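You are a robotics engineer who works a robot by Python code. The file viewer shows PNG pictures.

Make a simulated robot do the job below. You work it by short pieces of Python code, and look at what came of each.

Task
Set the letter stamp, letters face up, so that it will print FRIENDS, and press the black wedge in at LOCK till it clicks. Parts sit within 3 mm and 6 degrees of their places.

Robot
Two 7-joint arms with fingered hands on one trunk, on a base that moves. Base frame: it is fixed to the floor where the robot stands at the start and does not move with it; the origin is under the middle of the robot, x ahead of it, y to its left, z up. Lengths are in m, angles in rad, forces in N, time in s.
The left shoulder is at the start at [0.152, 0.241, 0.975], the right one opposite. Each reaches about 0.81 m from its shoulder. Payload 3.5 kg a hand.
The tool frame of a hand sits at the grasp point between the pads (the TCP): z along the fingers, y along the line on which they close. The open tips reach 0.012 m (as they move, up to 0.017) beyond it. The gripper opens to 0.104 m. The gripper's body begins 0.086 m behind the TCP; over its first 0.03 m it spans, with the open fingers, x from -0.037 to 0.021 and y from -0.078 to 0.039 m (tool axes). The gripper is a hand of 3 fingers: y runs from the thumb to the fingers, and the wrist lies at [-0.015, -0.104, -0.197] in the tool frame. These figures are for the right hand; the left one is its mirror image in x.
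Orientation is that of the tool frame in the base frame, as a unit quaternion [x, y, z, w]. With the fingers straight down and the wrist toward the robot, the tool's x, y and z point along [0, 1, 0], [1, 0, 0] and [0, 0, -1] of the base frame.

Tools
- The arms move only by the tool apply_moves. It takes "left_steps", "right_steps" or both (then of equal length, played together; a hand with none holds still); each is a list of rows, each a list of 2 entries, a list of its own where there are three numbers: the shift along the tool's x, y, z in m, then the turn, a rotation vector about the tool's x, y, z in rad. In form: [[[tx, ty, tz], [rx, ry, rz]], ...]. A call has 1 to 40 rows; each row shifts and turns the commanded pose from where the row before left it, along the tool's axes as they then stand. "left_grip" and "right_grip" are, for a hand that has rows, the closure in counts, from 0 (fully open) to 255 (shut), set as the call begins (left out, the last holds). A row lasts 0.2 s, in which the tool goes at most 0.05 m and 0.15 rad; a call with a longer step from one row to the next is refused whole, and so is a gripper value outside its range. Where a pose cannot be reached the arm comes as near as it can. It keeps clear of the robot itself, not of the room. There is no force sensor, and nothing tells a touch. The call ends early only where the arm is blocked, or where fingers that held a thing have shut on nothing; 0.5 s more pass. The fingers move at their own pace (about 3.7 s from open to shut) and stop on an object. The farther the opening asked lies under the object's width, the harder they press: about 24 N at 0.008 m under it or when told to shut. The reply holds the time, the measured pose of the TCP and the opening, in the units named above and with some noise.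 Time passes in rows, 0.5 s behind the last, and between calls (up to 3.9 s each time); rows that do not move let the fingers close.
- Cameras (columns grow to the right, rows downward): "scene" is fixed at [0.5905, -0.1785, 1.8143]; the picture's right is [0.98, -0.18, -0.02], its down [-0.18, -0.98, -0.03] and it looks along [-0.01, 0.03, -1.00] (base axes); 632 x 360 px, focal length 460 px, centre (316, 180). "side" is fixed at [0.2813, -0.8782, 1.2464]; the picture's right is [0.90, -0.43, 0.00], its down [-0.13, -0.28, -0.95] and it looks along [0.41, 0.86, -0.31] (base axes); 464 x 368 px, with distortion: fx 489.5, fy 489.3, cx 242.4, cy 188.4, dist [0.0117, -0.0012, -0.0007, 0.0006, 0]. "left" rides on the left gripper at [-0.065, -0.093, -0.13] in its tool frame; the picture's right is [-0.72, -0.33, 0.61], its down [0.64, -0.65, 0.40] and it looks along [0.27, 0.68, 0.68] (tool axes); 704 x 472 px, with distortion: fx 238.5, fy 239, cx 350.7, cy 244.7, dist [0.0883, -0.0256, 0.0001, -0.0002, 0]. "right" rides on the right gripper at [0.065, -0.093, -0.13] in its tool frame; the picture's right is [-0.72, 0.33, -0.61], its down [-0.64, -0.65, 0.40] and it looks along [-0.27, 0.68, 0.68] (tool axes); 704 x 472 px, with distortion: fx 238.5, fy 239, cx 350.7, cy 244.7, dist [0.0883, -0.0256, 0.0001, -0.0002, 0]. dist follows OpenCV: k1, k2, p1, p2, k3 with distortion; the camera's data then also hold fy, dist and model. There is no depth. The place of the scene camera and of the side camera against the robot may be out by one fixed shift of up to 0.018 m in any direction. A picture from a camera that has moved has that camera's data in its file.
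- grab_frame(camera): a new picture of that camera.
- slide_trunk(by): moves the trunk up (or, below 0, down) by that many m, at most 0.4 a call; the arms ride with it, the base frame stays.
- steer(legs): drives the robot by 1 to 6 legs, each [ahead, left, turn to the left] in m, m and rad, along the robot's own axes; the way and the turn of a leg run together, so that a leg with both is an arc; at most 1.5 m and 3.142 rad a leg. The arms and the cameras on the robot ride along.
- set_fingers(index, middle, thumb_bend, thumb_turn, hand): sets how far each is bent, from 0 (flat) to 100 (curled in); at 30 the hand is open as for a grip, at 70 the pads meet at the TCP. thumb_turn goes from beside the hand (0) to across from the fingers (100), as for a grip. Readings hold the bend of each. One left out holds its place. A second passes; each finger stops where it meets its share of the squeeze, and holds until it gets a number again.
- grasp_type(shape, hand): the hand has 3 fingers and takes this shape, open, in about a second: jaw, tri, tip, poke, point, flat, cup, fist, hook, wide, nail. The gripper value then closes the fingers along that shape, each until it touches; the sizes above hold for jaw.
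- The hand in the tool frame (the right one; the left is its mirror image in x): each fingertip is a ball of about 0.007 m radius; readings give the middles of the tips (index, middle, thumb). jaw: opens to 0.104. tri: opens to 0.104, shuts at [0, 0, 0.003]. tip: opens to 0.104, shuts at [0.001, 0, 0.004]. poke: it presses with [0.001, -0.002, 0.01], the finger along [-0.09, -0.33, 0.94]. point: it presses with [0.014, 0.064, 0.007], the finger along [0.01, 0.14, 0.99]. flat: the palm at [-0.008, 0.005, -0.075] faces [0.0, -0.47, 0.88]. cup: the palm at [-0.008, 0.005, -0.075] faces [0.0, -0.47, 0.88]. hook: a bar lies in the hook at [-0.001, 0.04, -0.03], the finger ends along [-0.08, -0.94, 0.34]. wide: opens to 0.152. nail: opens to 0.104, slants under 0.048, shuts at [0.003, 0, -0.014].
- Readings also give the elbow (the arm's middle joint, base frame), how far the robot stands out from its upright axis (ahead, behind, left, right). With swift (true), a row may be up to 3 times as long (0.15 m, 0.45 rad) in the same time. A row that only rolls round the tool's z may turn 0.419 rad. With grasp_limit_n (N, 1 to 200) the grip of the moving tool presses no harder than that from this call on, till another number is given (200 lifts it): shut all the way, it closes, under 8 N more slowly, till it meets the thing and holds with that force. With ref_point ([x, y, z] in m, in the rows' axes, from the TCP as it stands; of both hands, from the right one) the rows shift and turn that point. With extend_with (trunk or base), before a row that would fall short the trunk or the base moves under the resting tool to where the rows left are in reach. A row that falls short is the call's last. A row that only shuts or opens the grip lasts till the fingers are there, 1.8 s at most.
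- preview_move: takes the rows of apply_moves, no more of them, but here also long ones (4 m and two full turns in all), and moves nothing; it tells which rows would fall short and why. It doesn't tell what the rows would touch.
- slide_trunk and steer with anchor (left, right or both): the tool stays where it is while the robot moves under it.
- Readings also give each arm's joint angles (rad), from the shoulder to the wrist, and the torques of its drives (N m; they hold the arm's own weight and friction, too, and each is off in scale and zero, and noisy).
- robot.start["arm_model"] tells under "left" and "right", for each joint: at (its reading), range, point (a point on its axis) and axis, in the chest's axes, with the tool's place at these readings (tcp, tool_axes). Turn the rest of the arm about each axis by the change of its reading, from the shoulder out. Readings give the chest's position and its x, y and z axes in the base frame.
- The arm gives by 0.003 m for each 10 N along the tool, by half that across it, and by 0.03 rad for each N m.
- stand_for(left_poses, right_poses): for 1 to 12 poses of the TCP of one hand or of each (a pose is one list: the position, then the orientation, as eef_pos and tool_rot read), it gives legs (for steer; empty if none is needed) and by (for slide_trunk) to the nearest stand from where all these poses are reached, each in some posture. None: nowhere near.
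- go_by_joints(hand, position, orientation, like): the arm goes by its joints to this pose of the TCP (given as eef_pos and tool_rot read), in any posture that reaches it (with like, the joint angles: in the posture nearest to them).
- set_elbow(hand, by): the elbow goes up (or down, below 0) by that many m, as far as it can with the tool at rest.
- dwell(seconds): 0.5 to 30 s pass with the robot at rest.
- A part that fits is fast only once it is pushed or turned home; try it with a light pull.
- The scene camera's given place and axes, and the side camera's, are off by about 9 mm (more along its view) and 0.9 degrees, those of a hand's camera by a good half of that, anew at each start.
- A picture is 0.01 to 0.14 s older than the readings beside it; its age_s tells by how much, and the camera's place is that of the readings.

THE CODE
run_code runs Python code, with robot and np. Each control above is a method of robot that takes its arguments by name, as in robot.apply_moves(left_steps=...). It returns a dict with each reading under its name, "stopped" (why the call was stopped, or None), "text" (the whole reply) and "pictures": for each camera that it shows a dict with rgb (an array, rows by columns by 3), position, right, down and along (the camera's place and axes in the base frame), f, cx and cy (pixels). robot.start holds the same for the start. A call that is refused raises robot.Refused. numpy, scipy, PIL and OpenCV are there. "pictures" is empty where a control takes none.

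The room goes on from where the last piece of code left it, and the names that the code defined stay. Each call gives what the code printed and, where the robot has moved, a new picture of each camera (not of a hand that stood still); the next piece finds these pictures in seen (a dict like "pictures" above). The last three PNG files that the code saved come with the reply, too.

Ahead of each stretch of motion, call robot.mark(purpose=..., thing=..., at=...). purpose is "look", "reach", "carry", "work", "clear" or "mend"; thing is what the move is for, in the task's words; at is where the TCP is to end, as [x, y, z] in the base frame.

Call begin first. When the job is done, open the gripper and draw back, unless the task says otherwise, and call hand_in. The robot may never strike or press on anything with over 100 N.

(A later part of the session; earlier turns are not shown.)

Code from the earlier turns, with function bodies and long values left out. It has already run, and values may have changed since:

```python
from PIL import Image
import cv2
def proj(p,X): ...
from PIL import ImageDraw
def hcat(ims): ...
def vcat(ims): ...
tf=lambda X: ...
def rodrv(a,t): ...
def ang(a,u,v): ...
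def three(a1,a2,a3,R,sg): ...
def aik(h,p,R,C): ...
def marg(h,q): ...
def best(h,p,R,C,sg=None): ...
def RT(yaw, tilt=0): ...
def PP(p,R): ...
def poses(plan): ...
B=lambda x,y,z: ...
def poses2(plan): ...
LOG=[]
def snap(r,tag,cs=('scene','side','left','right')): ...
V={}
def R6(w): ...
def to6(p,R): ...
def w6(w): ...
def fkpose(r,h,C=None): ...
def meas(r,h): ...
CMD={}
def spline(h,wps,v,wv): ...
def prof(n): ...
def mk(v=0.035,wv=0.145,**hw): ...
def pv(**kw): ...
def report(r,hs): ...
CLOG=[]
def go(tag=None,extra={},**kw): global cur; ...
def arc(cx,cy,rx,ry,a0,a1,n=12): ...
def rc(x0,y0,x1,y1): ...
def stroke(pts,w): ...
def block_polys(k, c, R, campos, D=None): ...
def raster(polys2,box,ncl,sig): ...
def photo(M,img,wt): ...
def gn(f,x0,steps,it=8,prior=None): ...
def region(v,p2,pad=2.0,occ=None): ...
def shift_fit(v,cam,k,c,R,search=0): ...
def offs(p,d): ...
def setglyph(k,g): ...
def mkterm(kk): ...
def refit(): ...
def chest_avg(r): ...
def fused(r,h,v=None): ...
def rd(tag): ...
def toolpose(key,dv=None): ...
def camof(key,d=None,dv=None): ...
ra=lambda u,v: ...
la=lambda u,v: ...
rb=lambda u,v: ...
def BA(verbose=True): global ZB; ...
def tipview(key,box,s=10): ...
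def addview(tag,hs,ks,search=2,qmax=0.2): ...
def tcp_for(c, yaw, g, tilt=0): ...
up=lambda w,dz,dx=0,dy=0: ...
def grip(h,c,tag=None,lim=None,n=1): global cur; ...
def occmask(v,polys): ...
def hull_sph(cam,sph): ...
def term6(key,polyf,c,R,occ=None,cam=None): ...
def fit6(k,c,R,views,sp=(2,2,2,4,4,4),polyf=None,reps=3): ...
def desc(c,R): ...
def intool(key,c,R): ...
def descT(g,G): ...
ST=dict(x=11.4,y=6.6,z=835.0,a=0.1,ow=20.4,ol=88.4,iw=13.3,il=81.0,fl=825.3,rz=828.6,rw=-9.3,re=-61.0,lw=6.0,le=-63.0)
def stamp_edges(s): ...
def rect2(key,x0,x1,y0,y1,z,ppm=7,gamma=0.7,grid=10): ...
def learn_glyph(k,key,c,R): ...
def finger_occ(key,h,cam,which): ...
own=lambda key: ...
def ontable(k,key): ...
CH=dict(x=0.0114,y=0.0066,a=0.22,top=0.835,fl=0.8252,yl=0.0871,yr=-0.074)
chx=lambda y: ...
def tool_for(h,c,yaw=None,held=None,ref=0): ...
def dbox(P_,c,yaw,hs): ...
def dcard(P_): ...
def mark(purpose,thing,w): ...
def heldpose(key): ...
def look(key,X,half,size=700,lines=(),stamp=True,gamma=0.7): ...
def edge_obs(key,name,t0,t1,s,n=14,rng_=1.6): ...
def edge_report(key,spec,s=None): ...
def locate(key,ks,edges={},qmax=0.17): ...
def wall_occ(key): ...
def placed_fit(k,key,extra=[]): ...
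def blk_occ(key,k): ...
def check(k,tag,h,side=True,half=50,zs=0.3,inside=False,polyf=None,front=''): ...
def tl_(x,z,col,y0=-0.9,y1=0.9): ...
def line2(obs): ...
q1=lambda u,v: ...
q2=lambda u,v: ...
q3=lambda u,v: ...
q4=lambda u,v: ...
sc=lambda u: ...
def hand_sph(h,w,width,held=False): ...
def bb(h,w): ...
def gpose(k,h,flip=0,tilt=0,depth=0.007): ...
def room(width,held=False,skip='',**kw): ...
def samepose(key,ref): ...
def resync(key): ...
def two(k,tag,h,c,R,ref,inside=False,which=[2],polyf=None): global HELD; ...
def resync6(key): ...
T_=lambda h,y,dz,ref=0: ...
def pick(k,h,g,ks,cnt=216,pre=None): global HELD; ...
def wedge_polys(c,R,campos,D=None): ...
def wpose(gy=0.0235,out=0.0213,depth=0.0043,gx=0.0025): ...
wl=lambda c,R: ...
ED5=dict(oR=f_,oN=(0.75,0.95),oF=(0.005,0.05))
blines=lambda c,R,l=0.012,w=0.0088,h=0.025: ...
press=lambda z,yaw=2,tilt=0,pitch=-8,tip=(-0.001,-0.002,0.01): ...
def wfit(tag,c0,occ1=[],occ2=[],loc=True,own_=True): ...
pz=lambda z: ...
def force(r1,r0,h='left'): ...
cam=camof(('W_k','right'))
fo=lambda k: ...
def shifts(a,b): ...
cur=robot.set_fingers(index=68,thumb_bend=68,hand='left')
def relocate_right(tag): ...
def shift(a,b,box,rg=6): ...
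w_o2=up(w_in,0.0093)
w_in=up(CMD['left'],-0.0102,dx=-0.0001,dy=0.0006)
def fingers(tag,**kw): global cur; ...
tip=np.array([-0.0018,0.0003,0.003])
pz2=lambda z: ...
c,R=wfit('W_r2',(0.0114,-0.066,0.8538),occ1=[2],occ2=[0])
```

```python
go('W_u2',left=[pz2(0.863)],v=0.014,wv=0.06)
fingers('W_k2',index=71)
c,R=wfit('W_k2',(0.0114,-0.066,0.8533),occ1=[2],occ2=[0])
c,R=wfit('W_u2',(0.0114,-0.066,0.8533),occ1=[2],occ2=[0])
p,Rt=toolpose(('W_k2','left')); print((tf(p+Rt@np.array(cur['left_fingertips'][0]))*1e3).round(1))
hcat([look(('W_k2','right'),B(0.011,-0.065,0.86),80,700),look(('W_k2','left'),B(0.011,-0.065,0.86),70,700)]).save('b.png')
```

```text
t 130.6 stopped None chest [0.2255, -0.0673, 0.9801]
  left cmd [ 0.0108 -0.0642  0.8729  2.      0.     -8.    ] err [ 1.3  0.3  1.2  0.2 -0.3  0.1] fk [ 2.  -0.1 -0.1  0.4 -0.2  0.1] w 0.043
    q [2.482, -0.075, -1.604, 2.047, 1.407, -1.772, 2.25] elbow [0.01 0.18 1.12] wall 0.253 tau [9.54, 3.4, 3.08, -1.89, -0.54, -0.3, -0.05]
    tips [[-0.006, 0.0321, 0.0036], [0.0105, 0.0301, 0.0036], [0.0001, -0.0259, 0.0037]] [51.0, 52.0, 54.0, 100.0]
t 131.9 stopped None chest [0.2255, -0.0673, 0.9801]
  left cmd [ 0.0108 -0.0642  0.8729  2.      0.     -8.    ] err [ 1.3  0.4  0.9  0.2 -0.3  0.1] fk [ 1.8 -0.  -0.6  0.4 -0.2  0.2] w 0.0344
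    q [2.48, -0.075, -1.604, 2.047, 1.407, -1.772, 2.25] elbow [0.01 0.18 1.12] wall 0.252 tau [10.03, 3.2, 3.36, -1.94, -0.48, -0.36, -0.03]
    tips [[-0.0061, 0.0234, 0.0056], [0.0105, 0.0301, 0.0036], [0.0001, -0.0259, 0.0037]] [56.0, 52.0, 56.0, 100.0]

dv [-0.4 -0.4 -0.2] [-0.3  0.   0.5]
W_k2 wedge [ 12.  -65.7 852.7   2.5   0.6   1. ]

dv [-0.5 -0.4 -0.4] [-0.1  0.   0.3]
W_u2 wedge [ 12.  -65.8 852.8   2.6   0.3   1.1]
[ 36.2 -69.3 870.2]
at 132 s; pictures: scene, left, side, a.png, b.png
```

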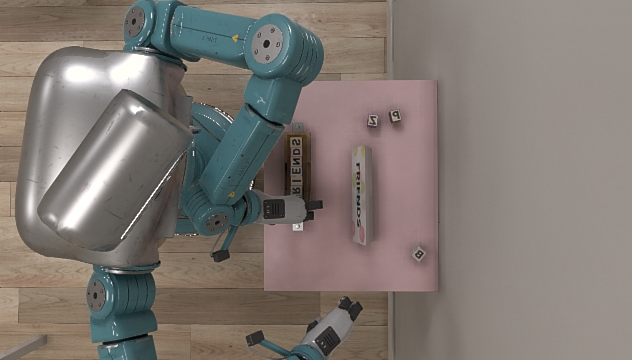

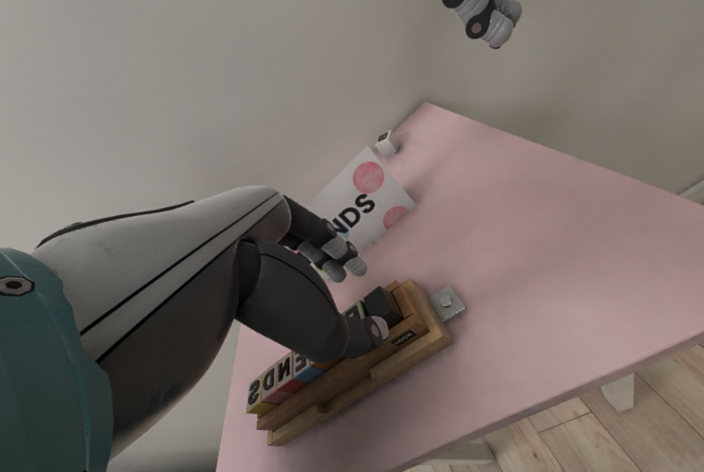

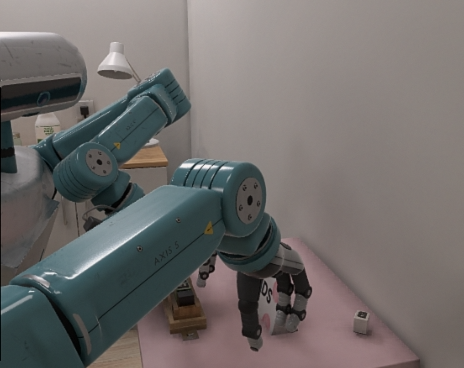

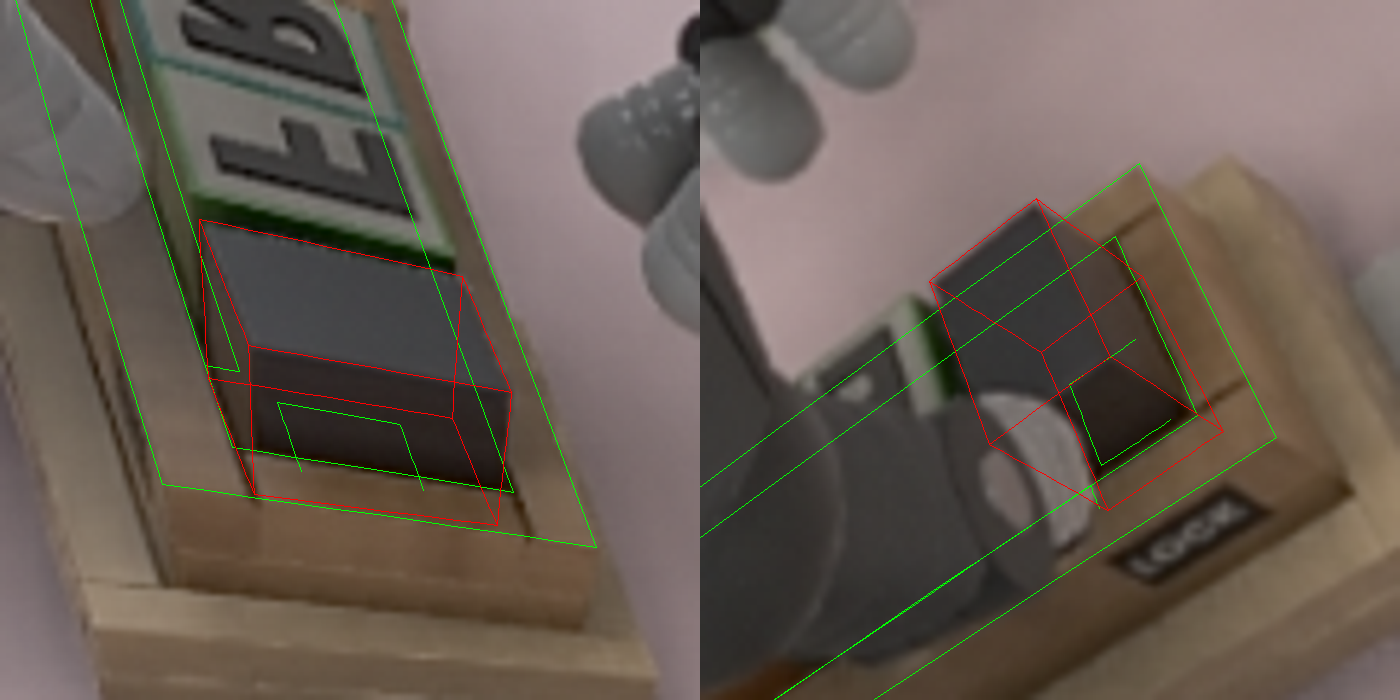

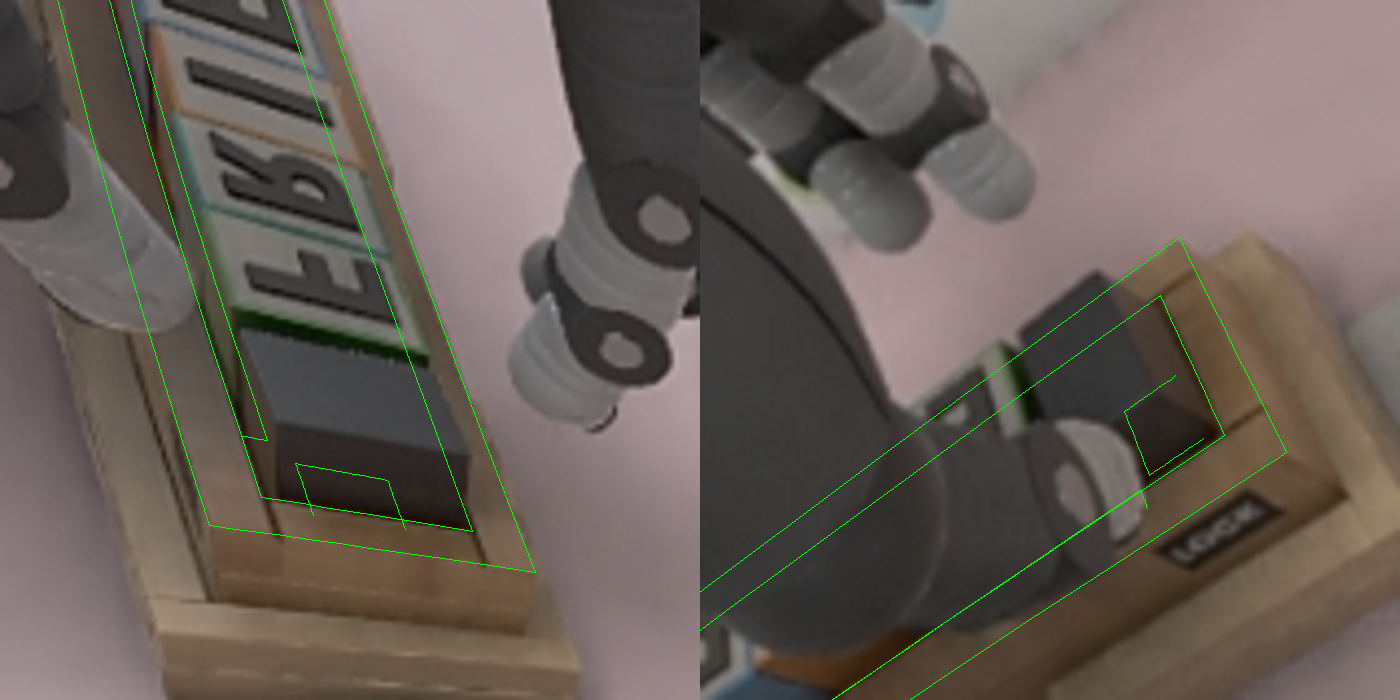

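```python
def wait(tag,s):
    global cur
    cur=robot.dwell(seconds=s); LOG.append(cur); CLOG.append((tag,{a:CMD[a].copy() for a in CMD},cur)); report(cur,['left']); snap(cur,tag)
r=robot.grab_frame(camera='right'); print(r.keys()); print(r['text'][:600])
vcat([hcat([look((t,'right'),B(0.011,-0.065,0.845),45,500) for t in ts]) for ts in (['W_u','W_l','W_u2'],)]).save('a.png')
shifts('W_u','W_l'); print(); shifts('W_u','W_u2')
```

```text
dict_keys(['stopped', 'text', 'taken', 'pictures'])
taken
  wedge top corner (array([0.3, 1.9]), 0.99)
  stamp corner (array([0.4, 0.9]), 0.93)
  stamp corner near (array([0.2, 0.6]), 0.99)
  cradle corner (array([0. , 0.3]), 1.0)
  cradle corner near (array([0.1, 0.2]), 0.98)

  wedge top corner (array([2.4, 0.1]), 0.99)
  stamp corner (array([1.3, 0.9]), 0.95)
  stamp corner near (array([2. , 0.9]), 0.97)
  cradle corner (array([0.1, 0.1]), 0.99)
  cradle corner near (array([-0.1,  0.1]), 0.99)
at 132 s; pictures: a.png
```

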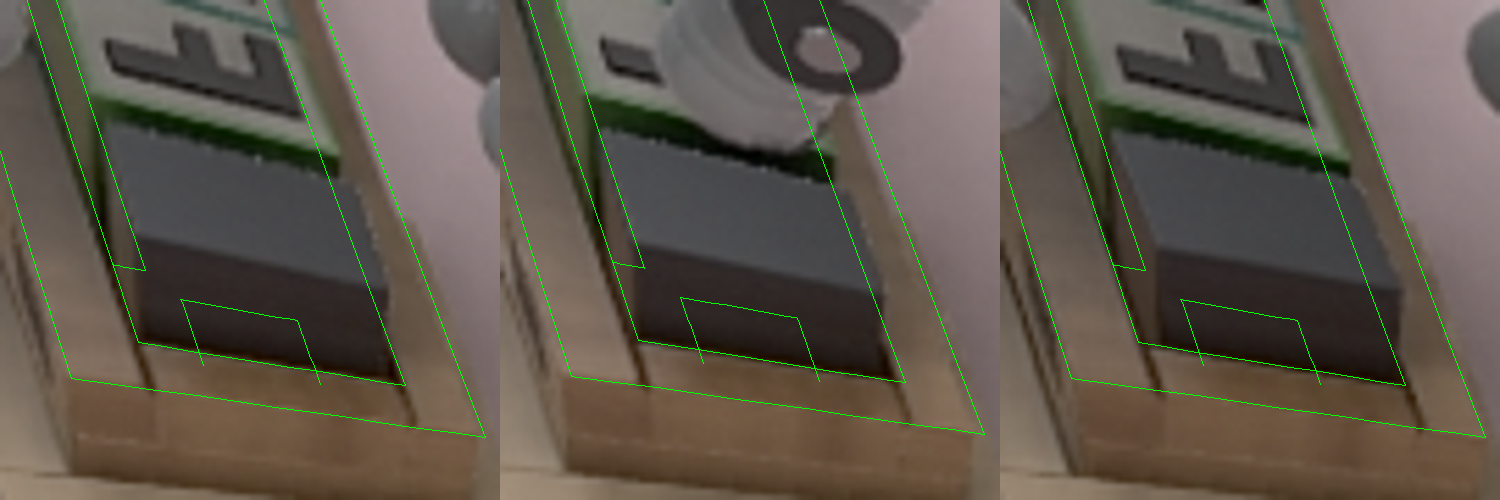

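```python
wait('W_k3',1.2)
p,Rt=toolpose(('W_k3','left')); print((tf(p+Rt@np.array(cur['left_fingertips'][0]))*1e3).round(1))
samepose(('W_k3','right'),('W_h','right')); locate(('W_k3','left'),'',ED5)
p,Rt=toolpose(('W_k3','left')); print((tf(p+Rt@np.array(cur['left_fingertips'][0]))*1e3).round(1))
hcat([look(('W_k3','right'),B(0.011,-0.065,0.86),80,700),look(('W_k3','left'),B(0.011,-0.065,0.86),70,700)]).save('b.png')
```

```text
t 133.1 stopped None chest [0.2255, -0.0673, 0.9801]
  left cmd [ 0.0108 -0.0642  0.8729  2.      0.     -8.    ] err [ 1.3  0.4  0.9  0.2 -0.3  0.1] fk [ 1.8 -0.  -0.6  0.4 -0.2  0.2] w 0.0197
    q [2.48, -0.075, -1.604, 2.047, 1.407, -1.772, 2.25] elbow [0.01 0.18 1.12] wall 0.252 tau [10.04, 3.3, 3.25, -1.81, -0.51, -0.35, -0.03]
    tips [[-0.0058, 0.0082, 0.0032], [0.0105, 0.0301, 0.0036], [0.0001, -0.0259, 0.0037]] [70.0, 52.0, 57.0, 100.0]
[ 21.2 -69.2 870.7]

dv [-0.3 -0.4 -0.2] [-0.1  0.   0.3]
[ 20.9 -69.6 870.4]
at 133 s; pictures: scene, left, side, b.png
```

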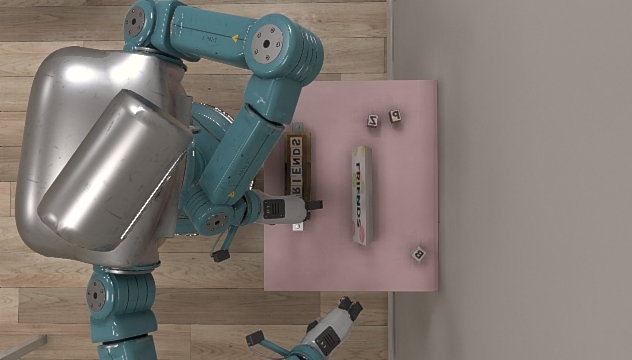

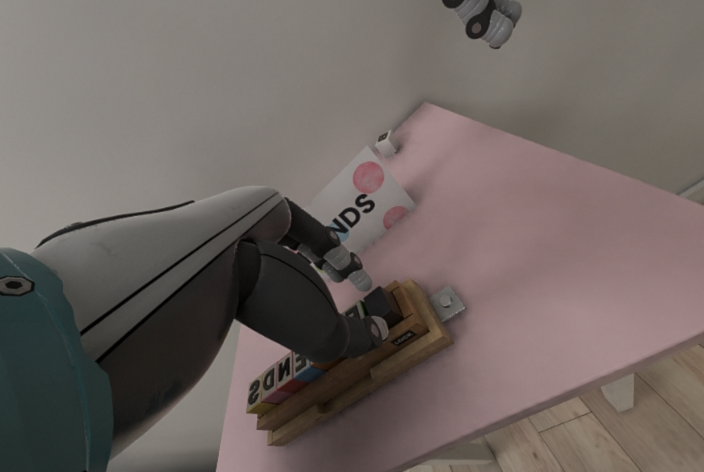

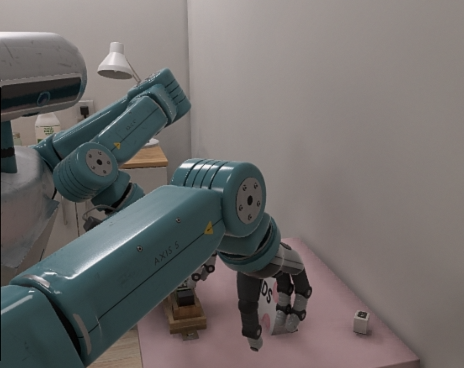

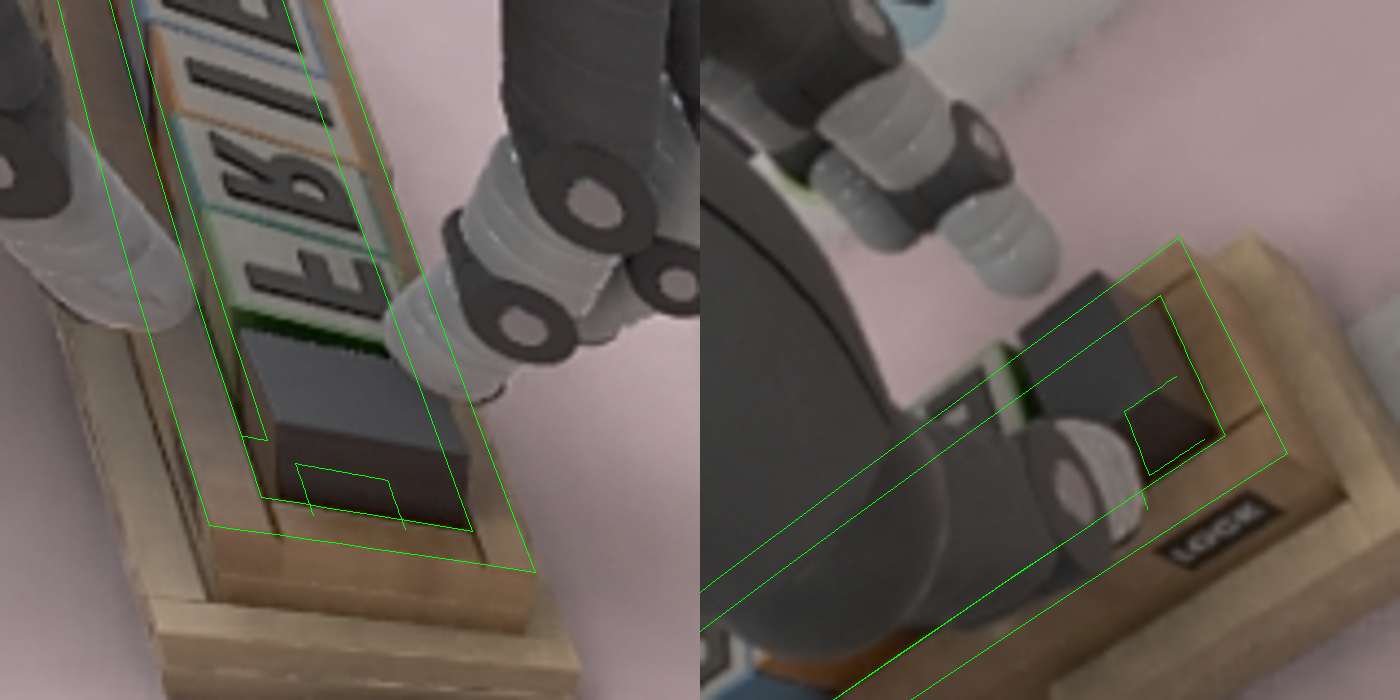

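```python
w0=CMD['left'].copy()
wa=up(w0,-0.007,dx=-0.0077,dy=0.0034); wb=up(w0,-0.012,dx=-0.0077,dy=0.0035); wc=up(w0,-0.0215,dx=-0.0077,dy=0.0041)
mark('work','black wedge',up(w0,-0.0112,dx=-0.0077,dy=0.0035))
try: go('W_x2',left=[wa,wb,wc],v=0.005,wv=0.05)
except RuntimeError as e: print(e)
print(force(cur,rd('W_k3')).round(1))
samepose(('W_x2','right'),('W_h','right')); locate(('W_x2','left'),'',ED5)
p,Rt=toolpose(('W_x2','left')); print((tf(p+Rt@np.array(cur['left_fingertips'][0]))*1e3).round(1))
shifts('W_k3','W_x2')
hcat([look(('W_x2','right'),B(0.011,-0.065,0.86),80,700),look(('W_x2','left'),B(0.011,-0.065,0.86),70,700)]).save('b.png')
```

```text
t 135.1 stopped None chest [0.2226, -0.0654, 0.9829]
  left cmd [ 0.0031 -0.0601  0.8514  2.      0.     -8.    ] err [ 1.6 -0.8  8.9  0.5 -1.  -0.7] fk [ 1.6 -0.2  9.7  0.5 -1.1 -0.7] w 0.0149
    q [2.468, -0.089, -1.635, 2.091, 1.381, -1.763, 2.321] elbow [0.02 0.18 1.12] wall 0.255 tau [2.73, -1.24, -0.91, 1.45, 1.99, 1.75, -0.35]
    tips [[-0.0057, 0.0028, 0.0017], [0.0105, 0.0301, 0.0036], [0.0001, -0.0259, 0.0037]] [72.0, 52.0, 57.0, 100.0]
[ -2.8  -0.6 -21.3]

dv [ 0.1 -0.3  0.2] [-0.2 -0.1  0.4]
[  8.6 -66.5 859.7]
  wedge top corner (array([0.2, 2.5]), 0.95)
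  stamp corner (array([1.3, 0.8]), 0.98)
  stamp corner near (array([1.1, 0.7]), 0.96)
  cradle corner (array([0.6, 0.3]), 0.99)
  cradle corner near (array([1. , 0.4]), 0.81)
at 135 s; pictures: scene, left, side, b.png
```

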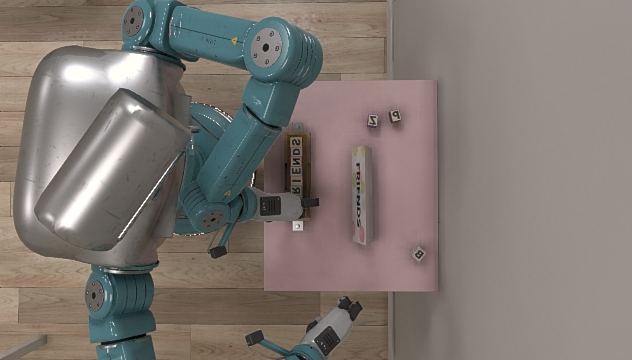

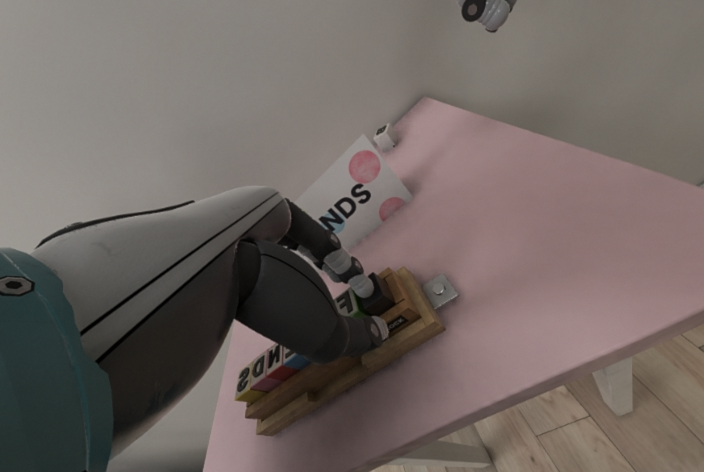

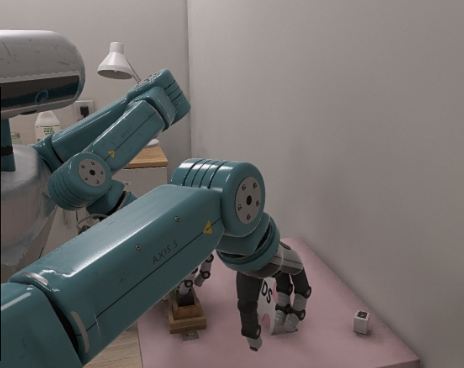

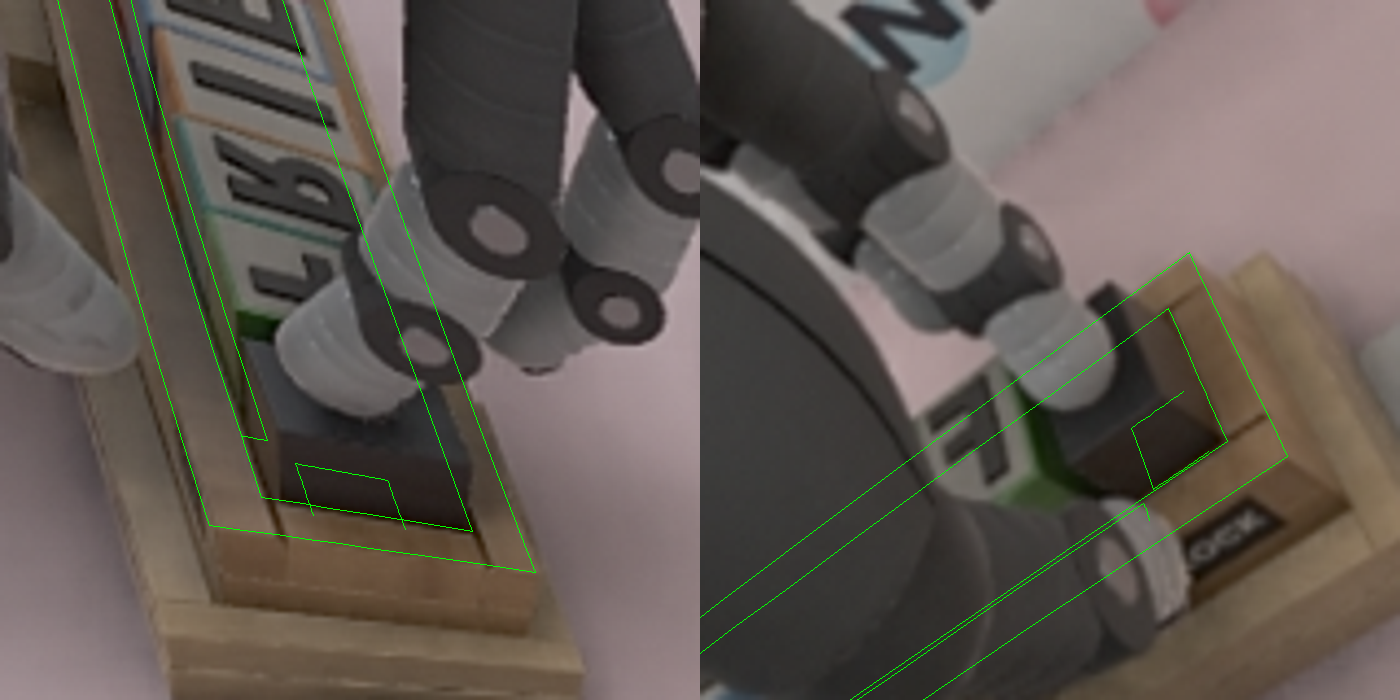

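```python
def crop(tag,box,s=10,gamma=0.55,cam_='right',d=(0,0)):
    a=V[(tag,cam_)]['f32'].astype(np.float32); M=np.float32([[s,0,-(box[0]+d[0])*s],[0,s,-(box[1]+d[1])*s]])
    b=cv2.warpAffine(a,M,(int((box[2]-box[0])*s),int((box[3]-box[1])*s)),flags=cv2.INTER_CUBIC)
    im=Image.fromarray((255*(np.clip(b*1.3,0,255)/255)**gamma).astype(np.uint8)); dr=ImageDraw.Draw(im); dr.text((4,4),tag,fill='red')
    for y in range(0,im.size[1],50): dr.line((0,y,im.size[0],y),fill=(0,255,0),width=1)
    return im
u,v_=proj(cam,B(0.011,-0.070,0.845))[0].round().astype(int); box=(u-32,v_-28,u+34,v_+32)
def stampshift(a,b):
    out=[]
    for X in (B(0.030,-0.0825,0.8367),B(-0.008,-0.0825,0.8367)):
        u,v_=proj(cam,X)[0].round().astype(int); out.append(shift((a,'right'),(b,'right'),(u-8,v_-8,u+8,v_+8))[0])
    return np.mean(out,0)
rows=[['W_u','W_y','W_l'],['W_k3','W_x2','W_x']]
vcat([hcat([crop(t,box,8,d=stampshift('W_k3',t)) for t in ts]) for ts in rows]).save('a.png')
```

```text
at 135 s; pictures: a.png
```

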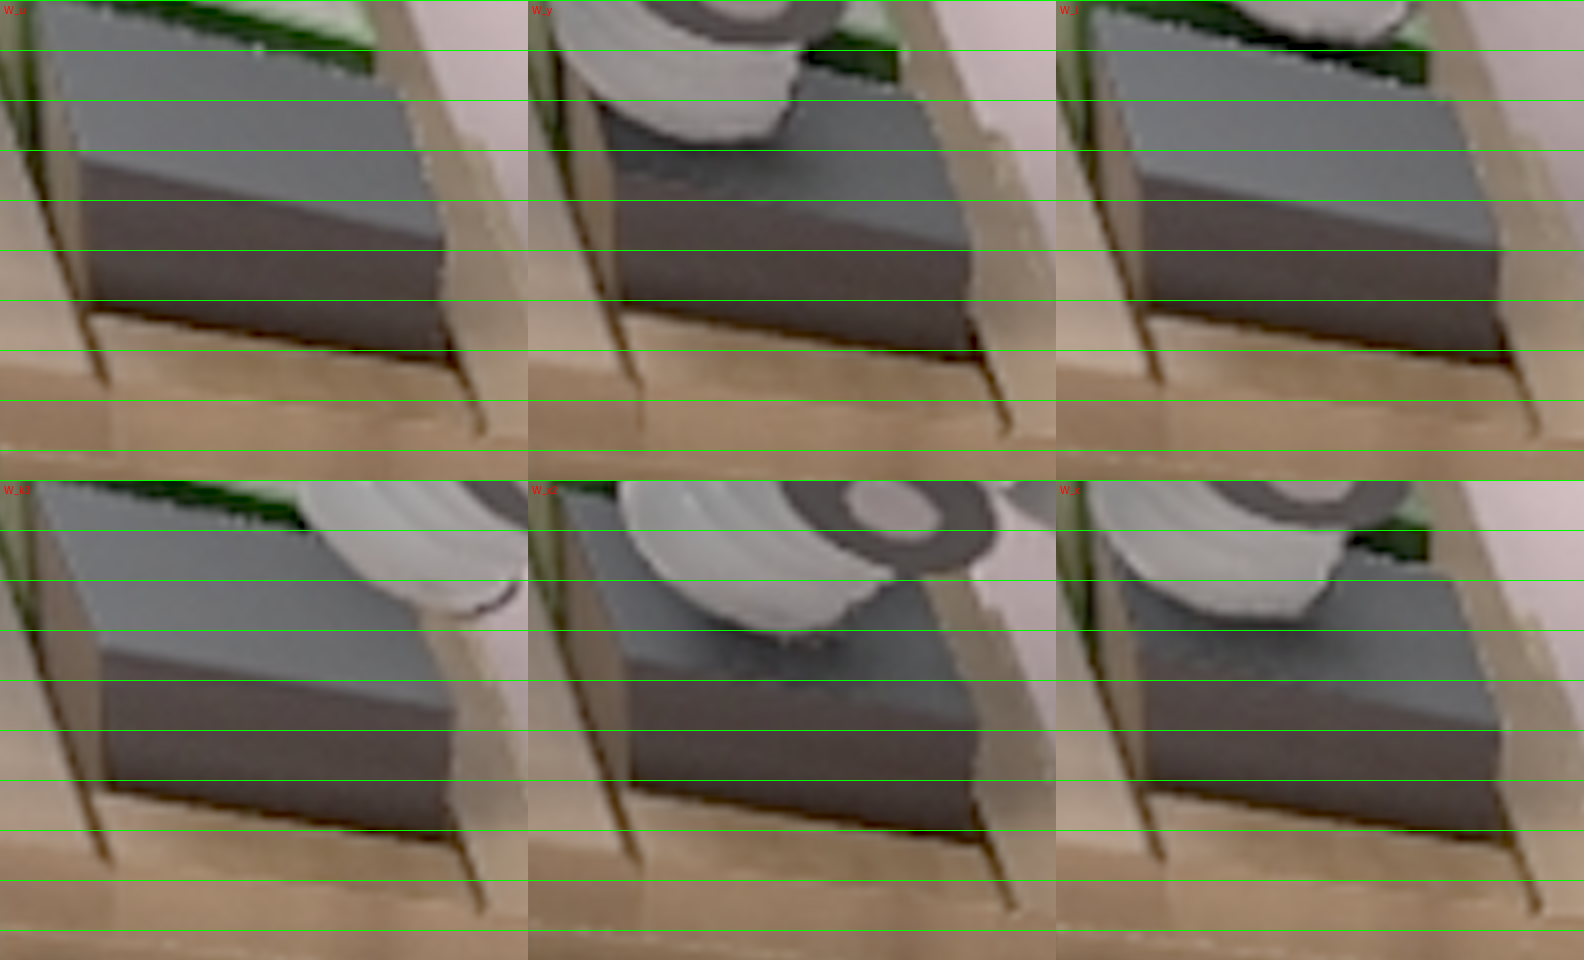

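```python
u,v_=proj(cam,B(0.011,-0.070,0.84))[0].round().astype(int); box2=(u-60,v_-55,u+60,v_+60)
hcat([crop(t,box2,5.2,gamma=0.7) for t in ['W_t0','W_t1','W_t2']]).save('a.png')
cs=camof(('W_t0','side')); u,v_=proj(cs,B(0.011,-0.070,0.83))[0].round().astype(int); box3=(u-30,v_-30,u+30,v_+30)
hcat([crop(t,box3,10,gamma=0.7,cam_='side') for t in ['W_t0','W_t1','W_t2']]).save('b.png')
shifts('W_t0','W_t1');shifts('W_t0','W_t2')
```

```text
wedge top corner (array([-4.2, -0.8]), 0.83)
  stamp corner (array([1.8, 5.2]), 0.73)
  stamp corner near (array([2.8, 3.2]), 0.4)
  cradle corner (array([0.1, 0.2]), 0.98)
  cradle corner near (array([1.1, 6. ]), 0.72)
  wedge top corner (array([-5.2, -2. ]), 0.84)
  stamp corner (array([1.9, 5.8]), 0.76)
  stamp corner near (array([2.7, 2.9]), 0.38)
  cradle corner (array([0. , 0.1]), 0.98)
  cradle corner near (array([0.8, 6. ]), 0.71)
at 135 s; pictures: a.png, b.png
```

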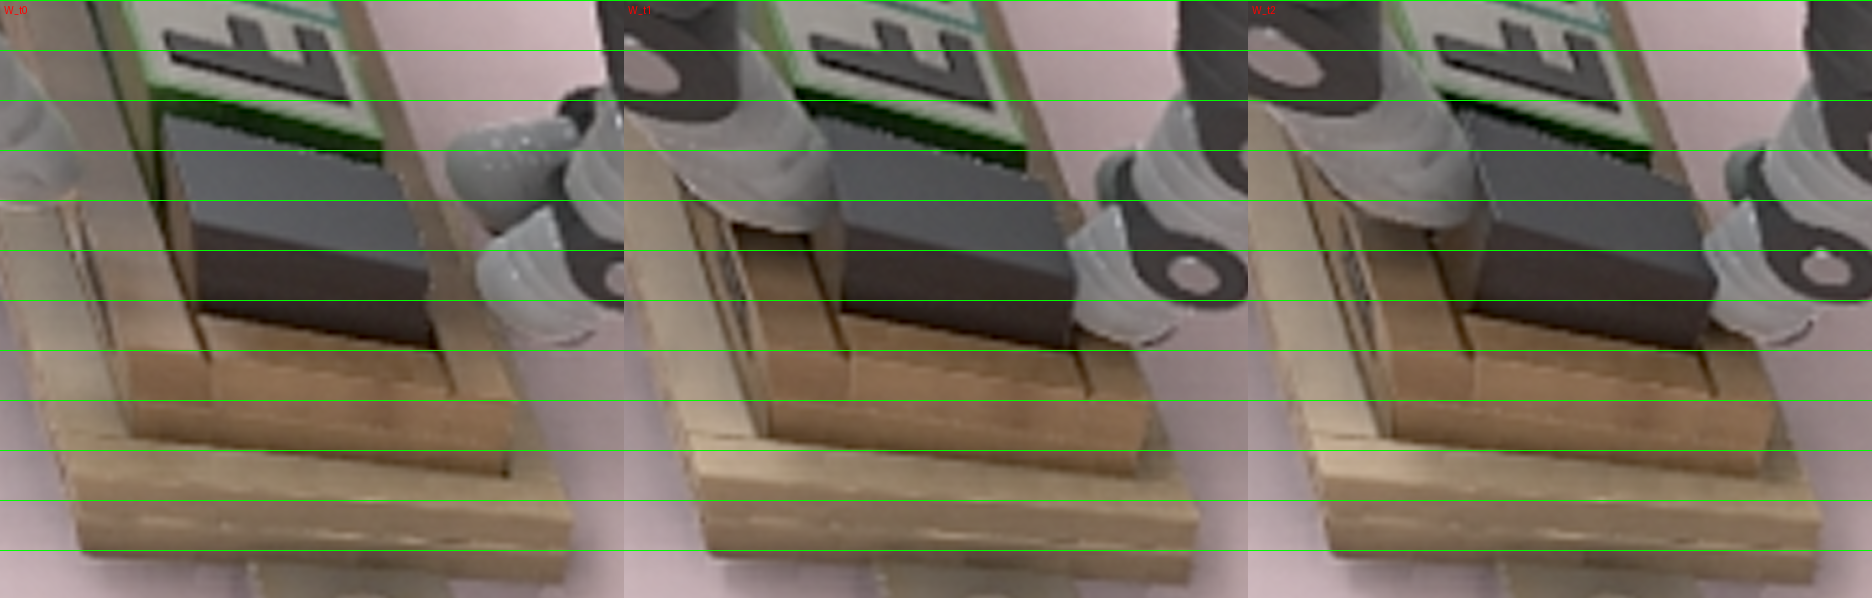

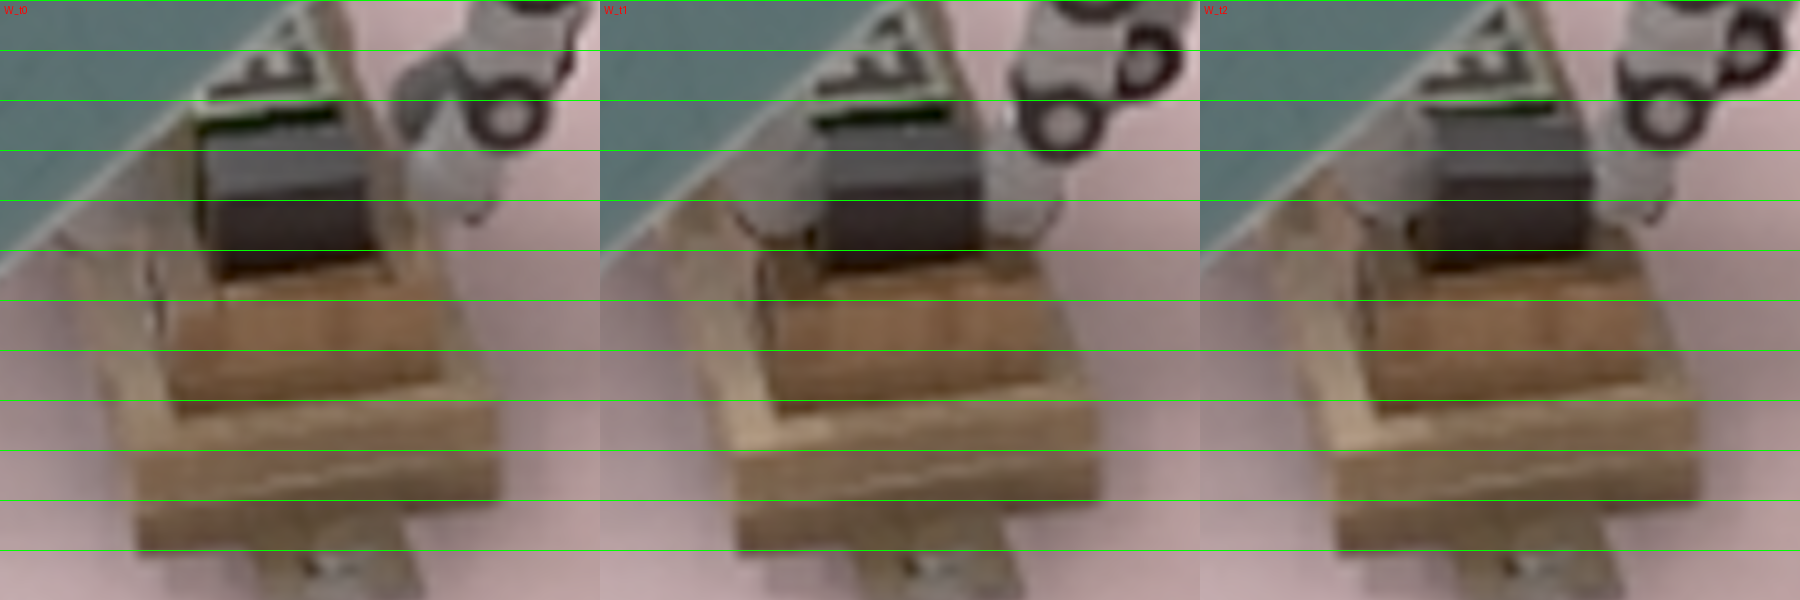

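```python
w_pin=np.array([0.0103,-0.0632,0.8505,0.5,0,-2.])
mark('reach','black wedge',w_pin)
go('W_l2',left=[up(CMD['left'],0.012,dy=-0.0005),up(w_pin,0.021)],v=0.008,wv=0.06)
fingers('W_f4',index=58,thumb_bend=58)
wait('W_f5',0.8)
hcat([crop(t,box,8,d=stampshift('W_k3',t)) for t in ['W_k3','W_x2','W_f5']]).save('b.png')
shifts('W_u2','W_f5')
c,R=wfit('W_f5',(0.0118,-0.066,0.852),occ1=[2],occ2=[0])
p,Rt=toolpose(('W_f5','left')); print(to6(p,Rt)-CMD['left']); print([(tf(p+Rt@np.array(t))*1e3).round(1) for t in cur['left_fingertips']])
```

```text
t 136.6 stopped None chest [0.2236, -0.0662, 0.982]
  left cmd [ 0.0103 -0.0632  0.8715  0.5     0.     -2.    ] err [-0.3 -0.5 -0.5  0.1  0.  -0.3] fk [ 0.   0.5  0.1  0.1  0.  -0.2] w 0.0161
    q [2.445, -0.026, -1.585, 2.026, 1.442, -1.723, 2.162] elbow [0.02 0.2  1.11] wall 0.246 tau [10.06, 3.09, 3.6, -1.88, -0.4, -0.22, -0.08]
    tips [[-0.0051, 0.0037, 0.0029], [0.0105, 0.0301, 0.0036], [0.0001, -0.0259, 0.0037]] [71.0, 52.0, 57.0, 100.0]
t 137.9 stopped None chest [0.2235, -0.0662, 0.982]
  left cmd [ 0.0103 -0.0632  0.8715  0.5     0.     -2.    ] err [-0.5 -0.6 -0.6  0.1  0.  -0.3] fk [ 0.1  0.2 -0.5  0.1  0.  -0.4] w 0.0258
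    q [2.445, -0.028, -1.587, 2.026, 1.44, -1.723, 2.164] elbow [0.02 0.2  1.11] wall 0.246 tau [10.2, 2.71, 3.49, -1.76, -0.5, -0.28, -0.03]
    tips [[-0.0059, 0.015, 0.0024], [0.0105, 0.0301, 0.0036], [-0.0008, -0.0243, 0.0027]] [65.0, 52.0, 57.0, 100.0]
t 138.7 stopped None chest [0.2235, -0.0662, 0.982]
  left cmd [ 0.0103 -0.0632  0.8715  0.5     0.     -2.    ] err [-0.4 -0.6 -0.6  0.1  0.  -0.3] fk [ 0.1  0.2 -0.5  0.1  0.  -0.4] w 0.0342
    q [2.445, -0.028, -1.587, 2.026, 1.44, -1.723, 2.164] elbow [0.02 0.2  1.11] wall 0.246 tau [10.31, 3.07, 3.53, -1.63, -0.47, -0.26, -0.03]
    tips [[-0.0058, 0.0224, 0.0036], [0.0105, 0.0301, 0.0036], [-0.0008, -0.0243, 0.0027]] [57.0, 52.0, 57.0, 100.0]
  wedge top corner (array([-0.6,  1.3]), 0.99)
  stamp corner (array([-0.3,  0. ]), 0.97)
  stamp corner near (array([-0.2, -0.3]), 0.97)
  cradle corner (array([-0.2, -0.1]), 1.0)
  cradle corner near (array([ 0.2, -0.1]), 0.98)

dv [-0.1 -0.   0.1] [-0.2 -0.   0.4]
W_f5 wedge [ 11.6 -66.2 851.8   1.7   0.3   0.5]
[ 0.0005 -0.0002 -0.0004  0.1299  0.0059 -0.3447]
[array([ 33.4, -69. , 868.4]), array([ 40.9, -52.6, 868.7]), array([-13.4, -64.5, 867.4])]
at 139 s; pictures: scene, left, side, b.png, a.png
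```

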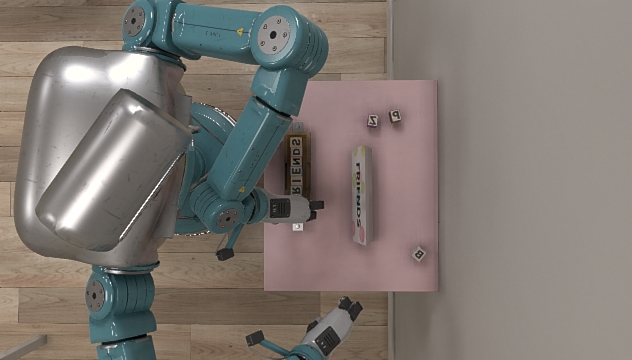

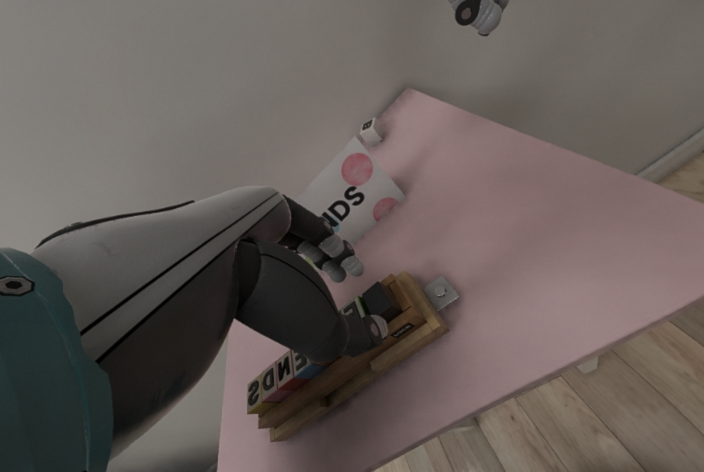

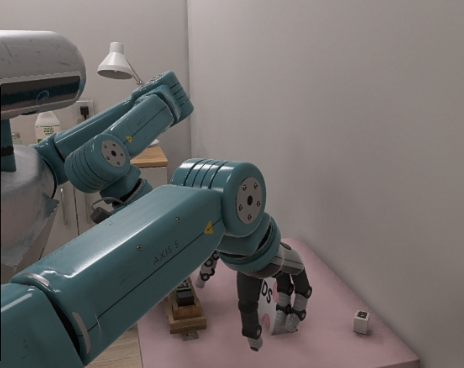

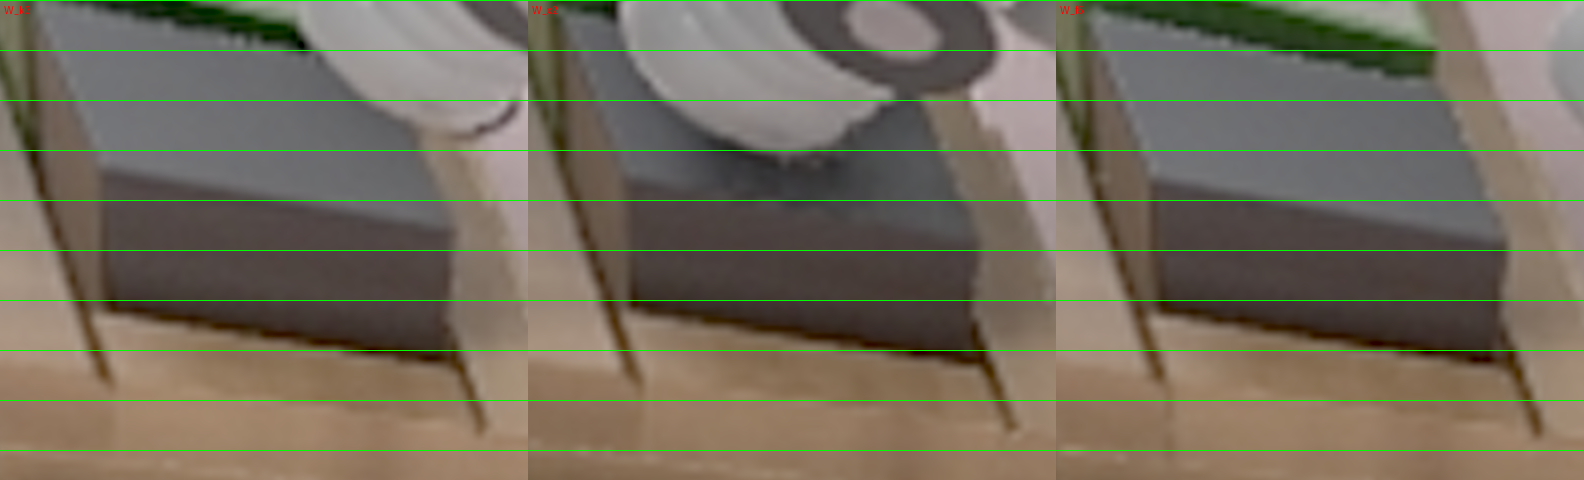

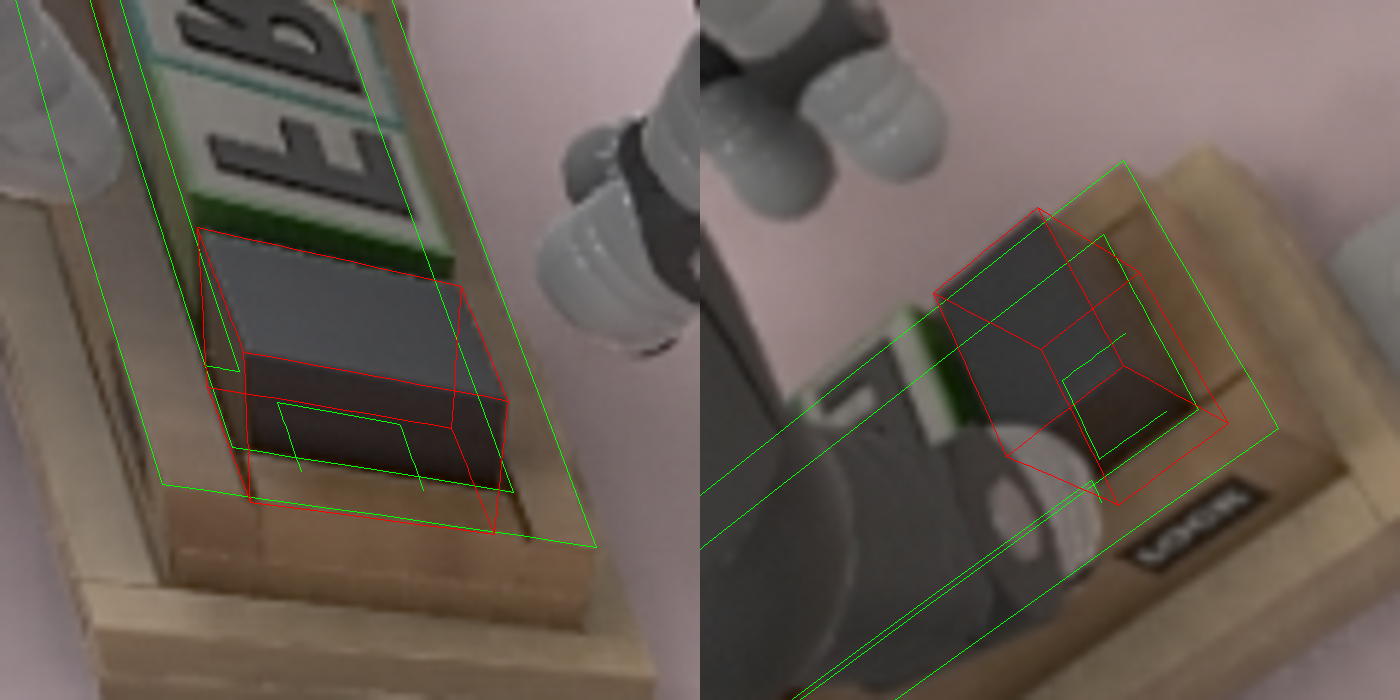

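```python
w_pin=np.array([0.0114,-0.0628,0.8505,0.5,0,-2.])
go('W_t3',extra={'grasp_limit_n':2.5},left=[up(w_pin,0.012),w_pin],v=0.012,wv=0.06)
c,R=wfit('W_t3',(0.0116,-0.0662,0.852),occ1=[2],occ2=[0])
p,Rt=toolpose(('W_t3','left')); print(to6(p,Rt)-CMD['left']); print([(tf(p+Rt@np.array(t))*1e3).round(1) for t in cur['left_fingertips']])
print('wedge in tool',(Rt.T@(c-p)*1e3).round(1))
```

```text
t 139.8 stopped None chest [0.2235, -0.0662, 0.982]
  left cmd [ 0.0114 -0.0628  0.8505  0.5     0.     -2.    ] err [ 0.6  0.4 -0.7  0.1  0.  -0.3] fk [ 0.2  0.3  0.2  0.1 -0.1 -0.4] w 0.034
    q [2.41, -0.037, -1.628, 2.047, 1.395, -1.707, 2.199] elbow [0.02 0.19 1.11] wall 0.242 tau [10.33, 2.45, 3.4, -1.31, -0.52, -0.25, 0.0]
    tips [[-0.0058, 0.0224, 0.0036], [0.0105, 0.0301, 0.0036], [-0.0008, -0.0243, 0.0027]] [57.0, 52.0, 57.0, 100.0]

dv [-0.4 -0.2 -0.2] [-0.1  0.   0.2]
W_t3 wedge [ 11.4 -66.4 852.    1.9   0.2   0.4]
[ 0.0004  0.     -0.0001  0.1219 -0.0512 -0.3516]
[array([ 34.4, -68.3, 847.7]), array([ 41.9, -51.9, 848. ]), array([-12.3, -63.8, 846.7])]
wedge in tool [-3.6 -0.4 -1.6]
at 140 s; pictures: scene, left, side, a.png
```

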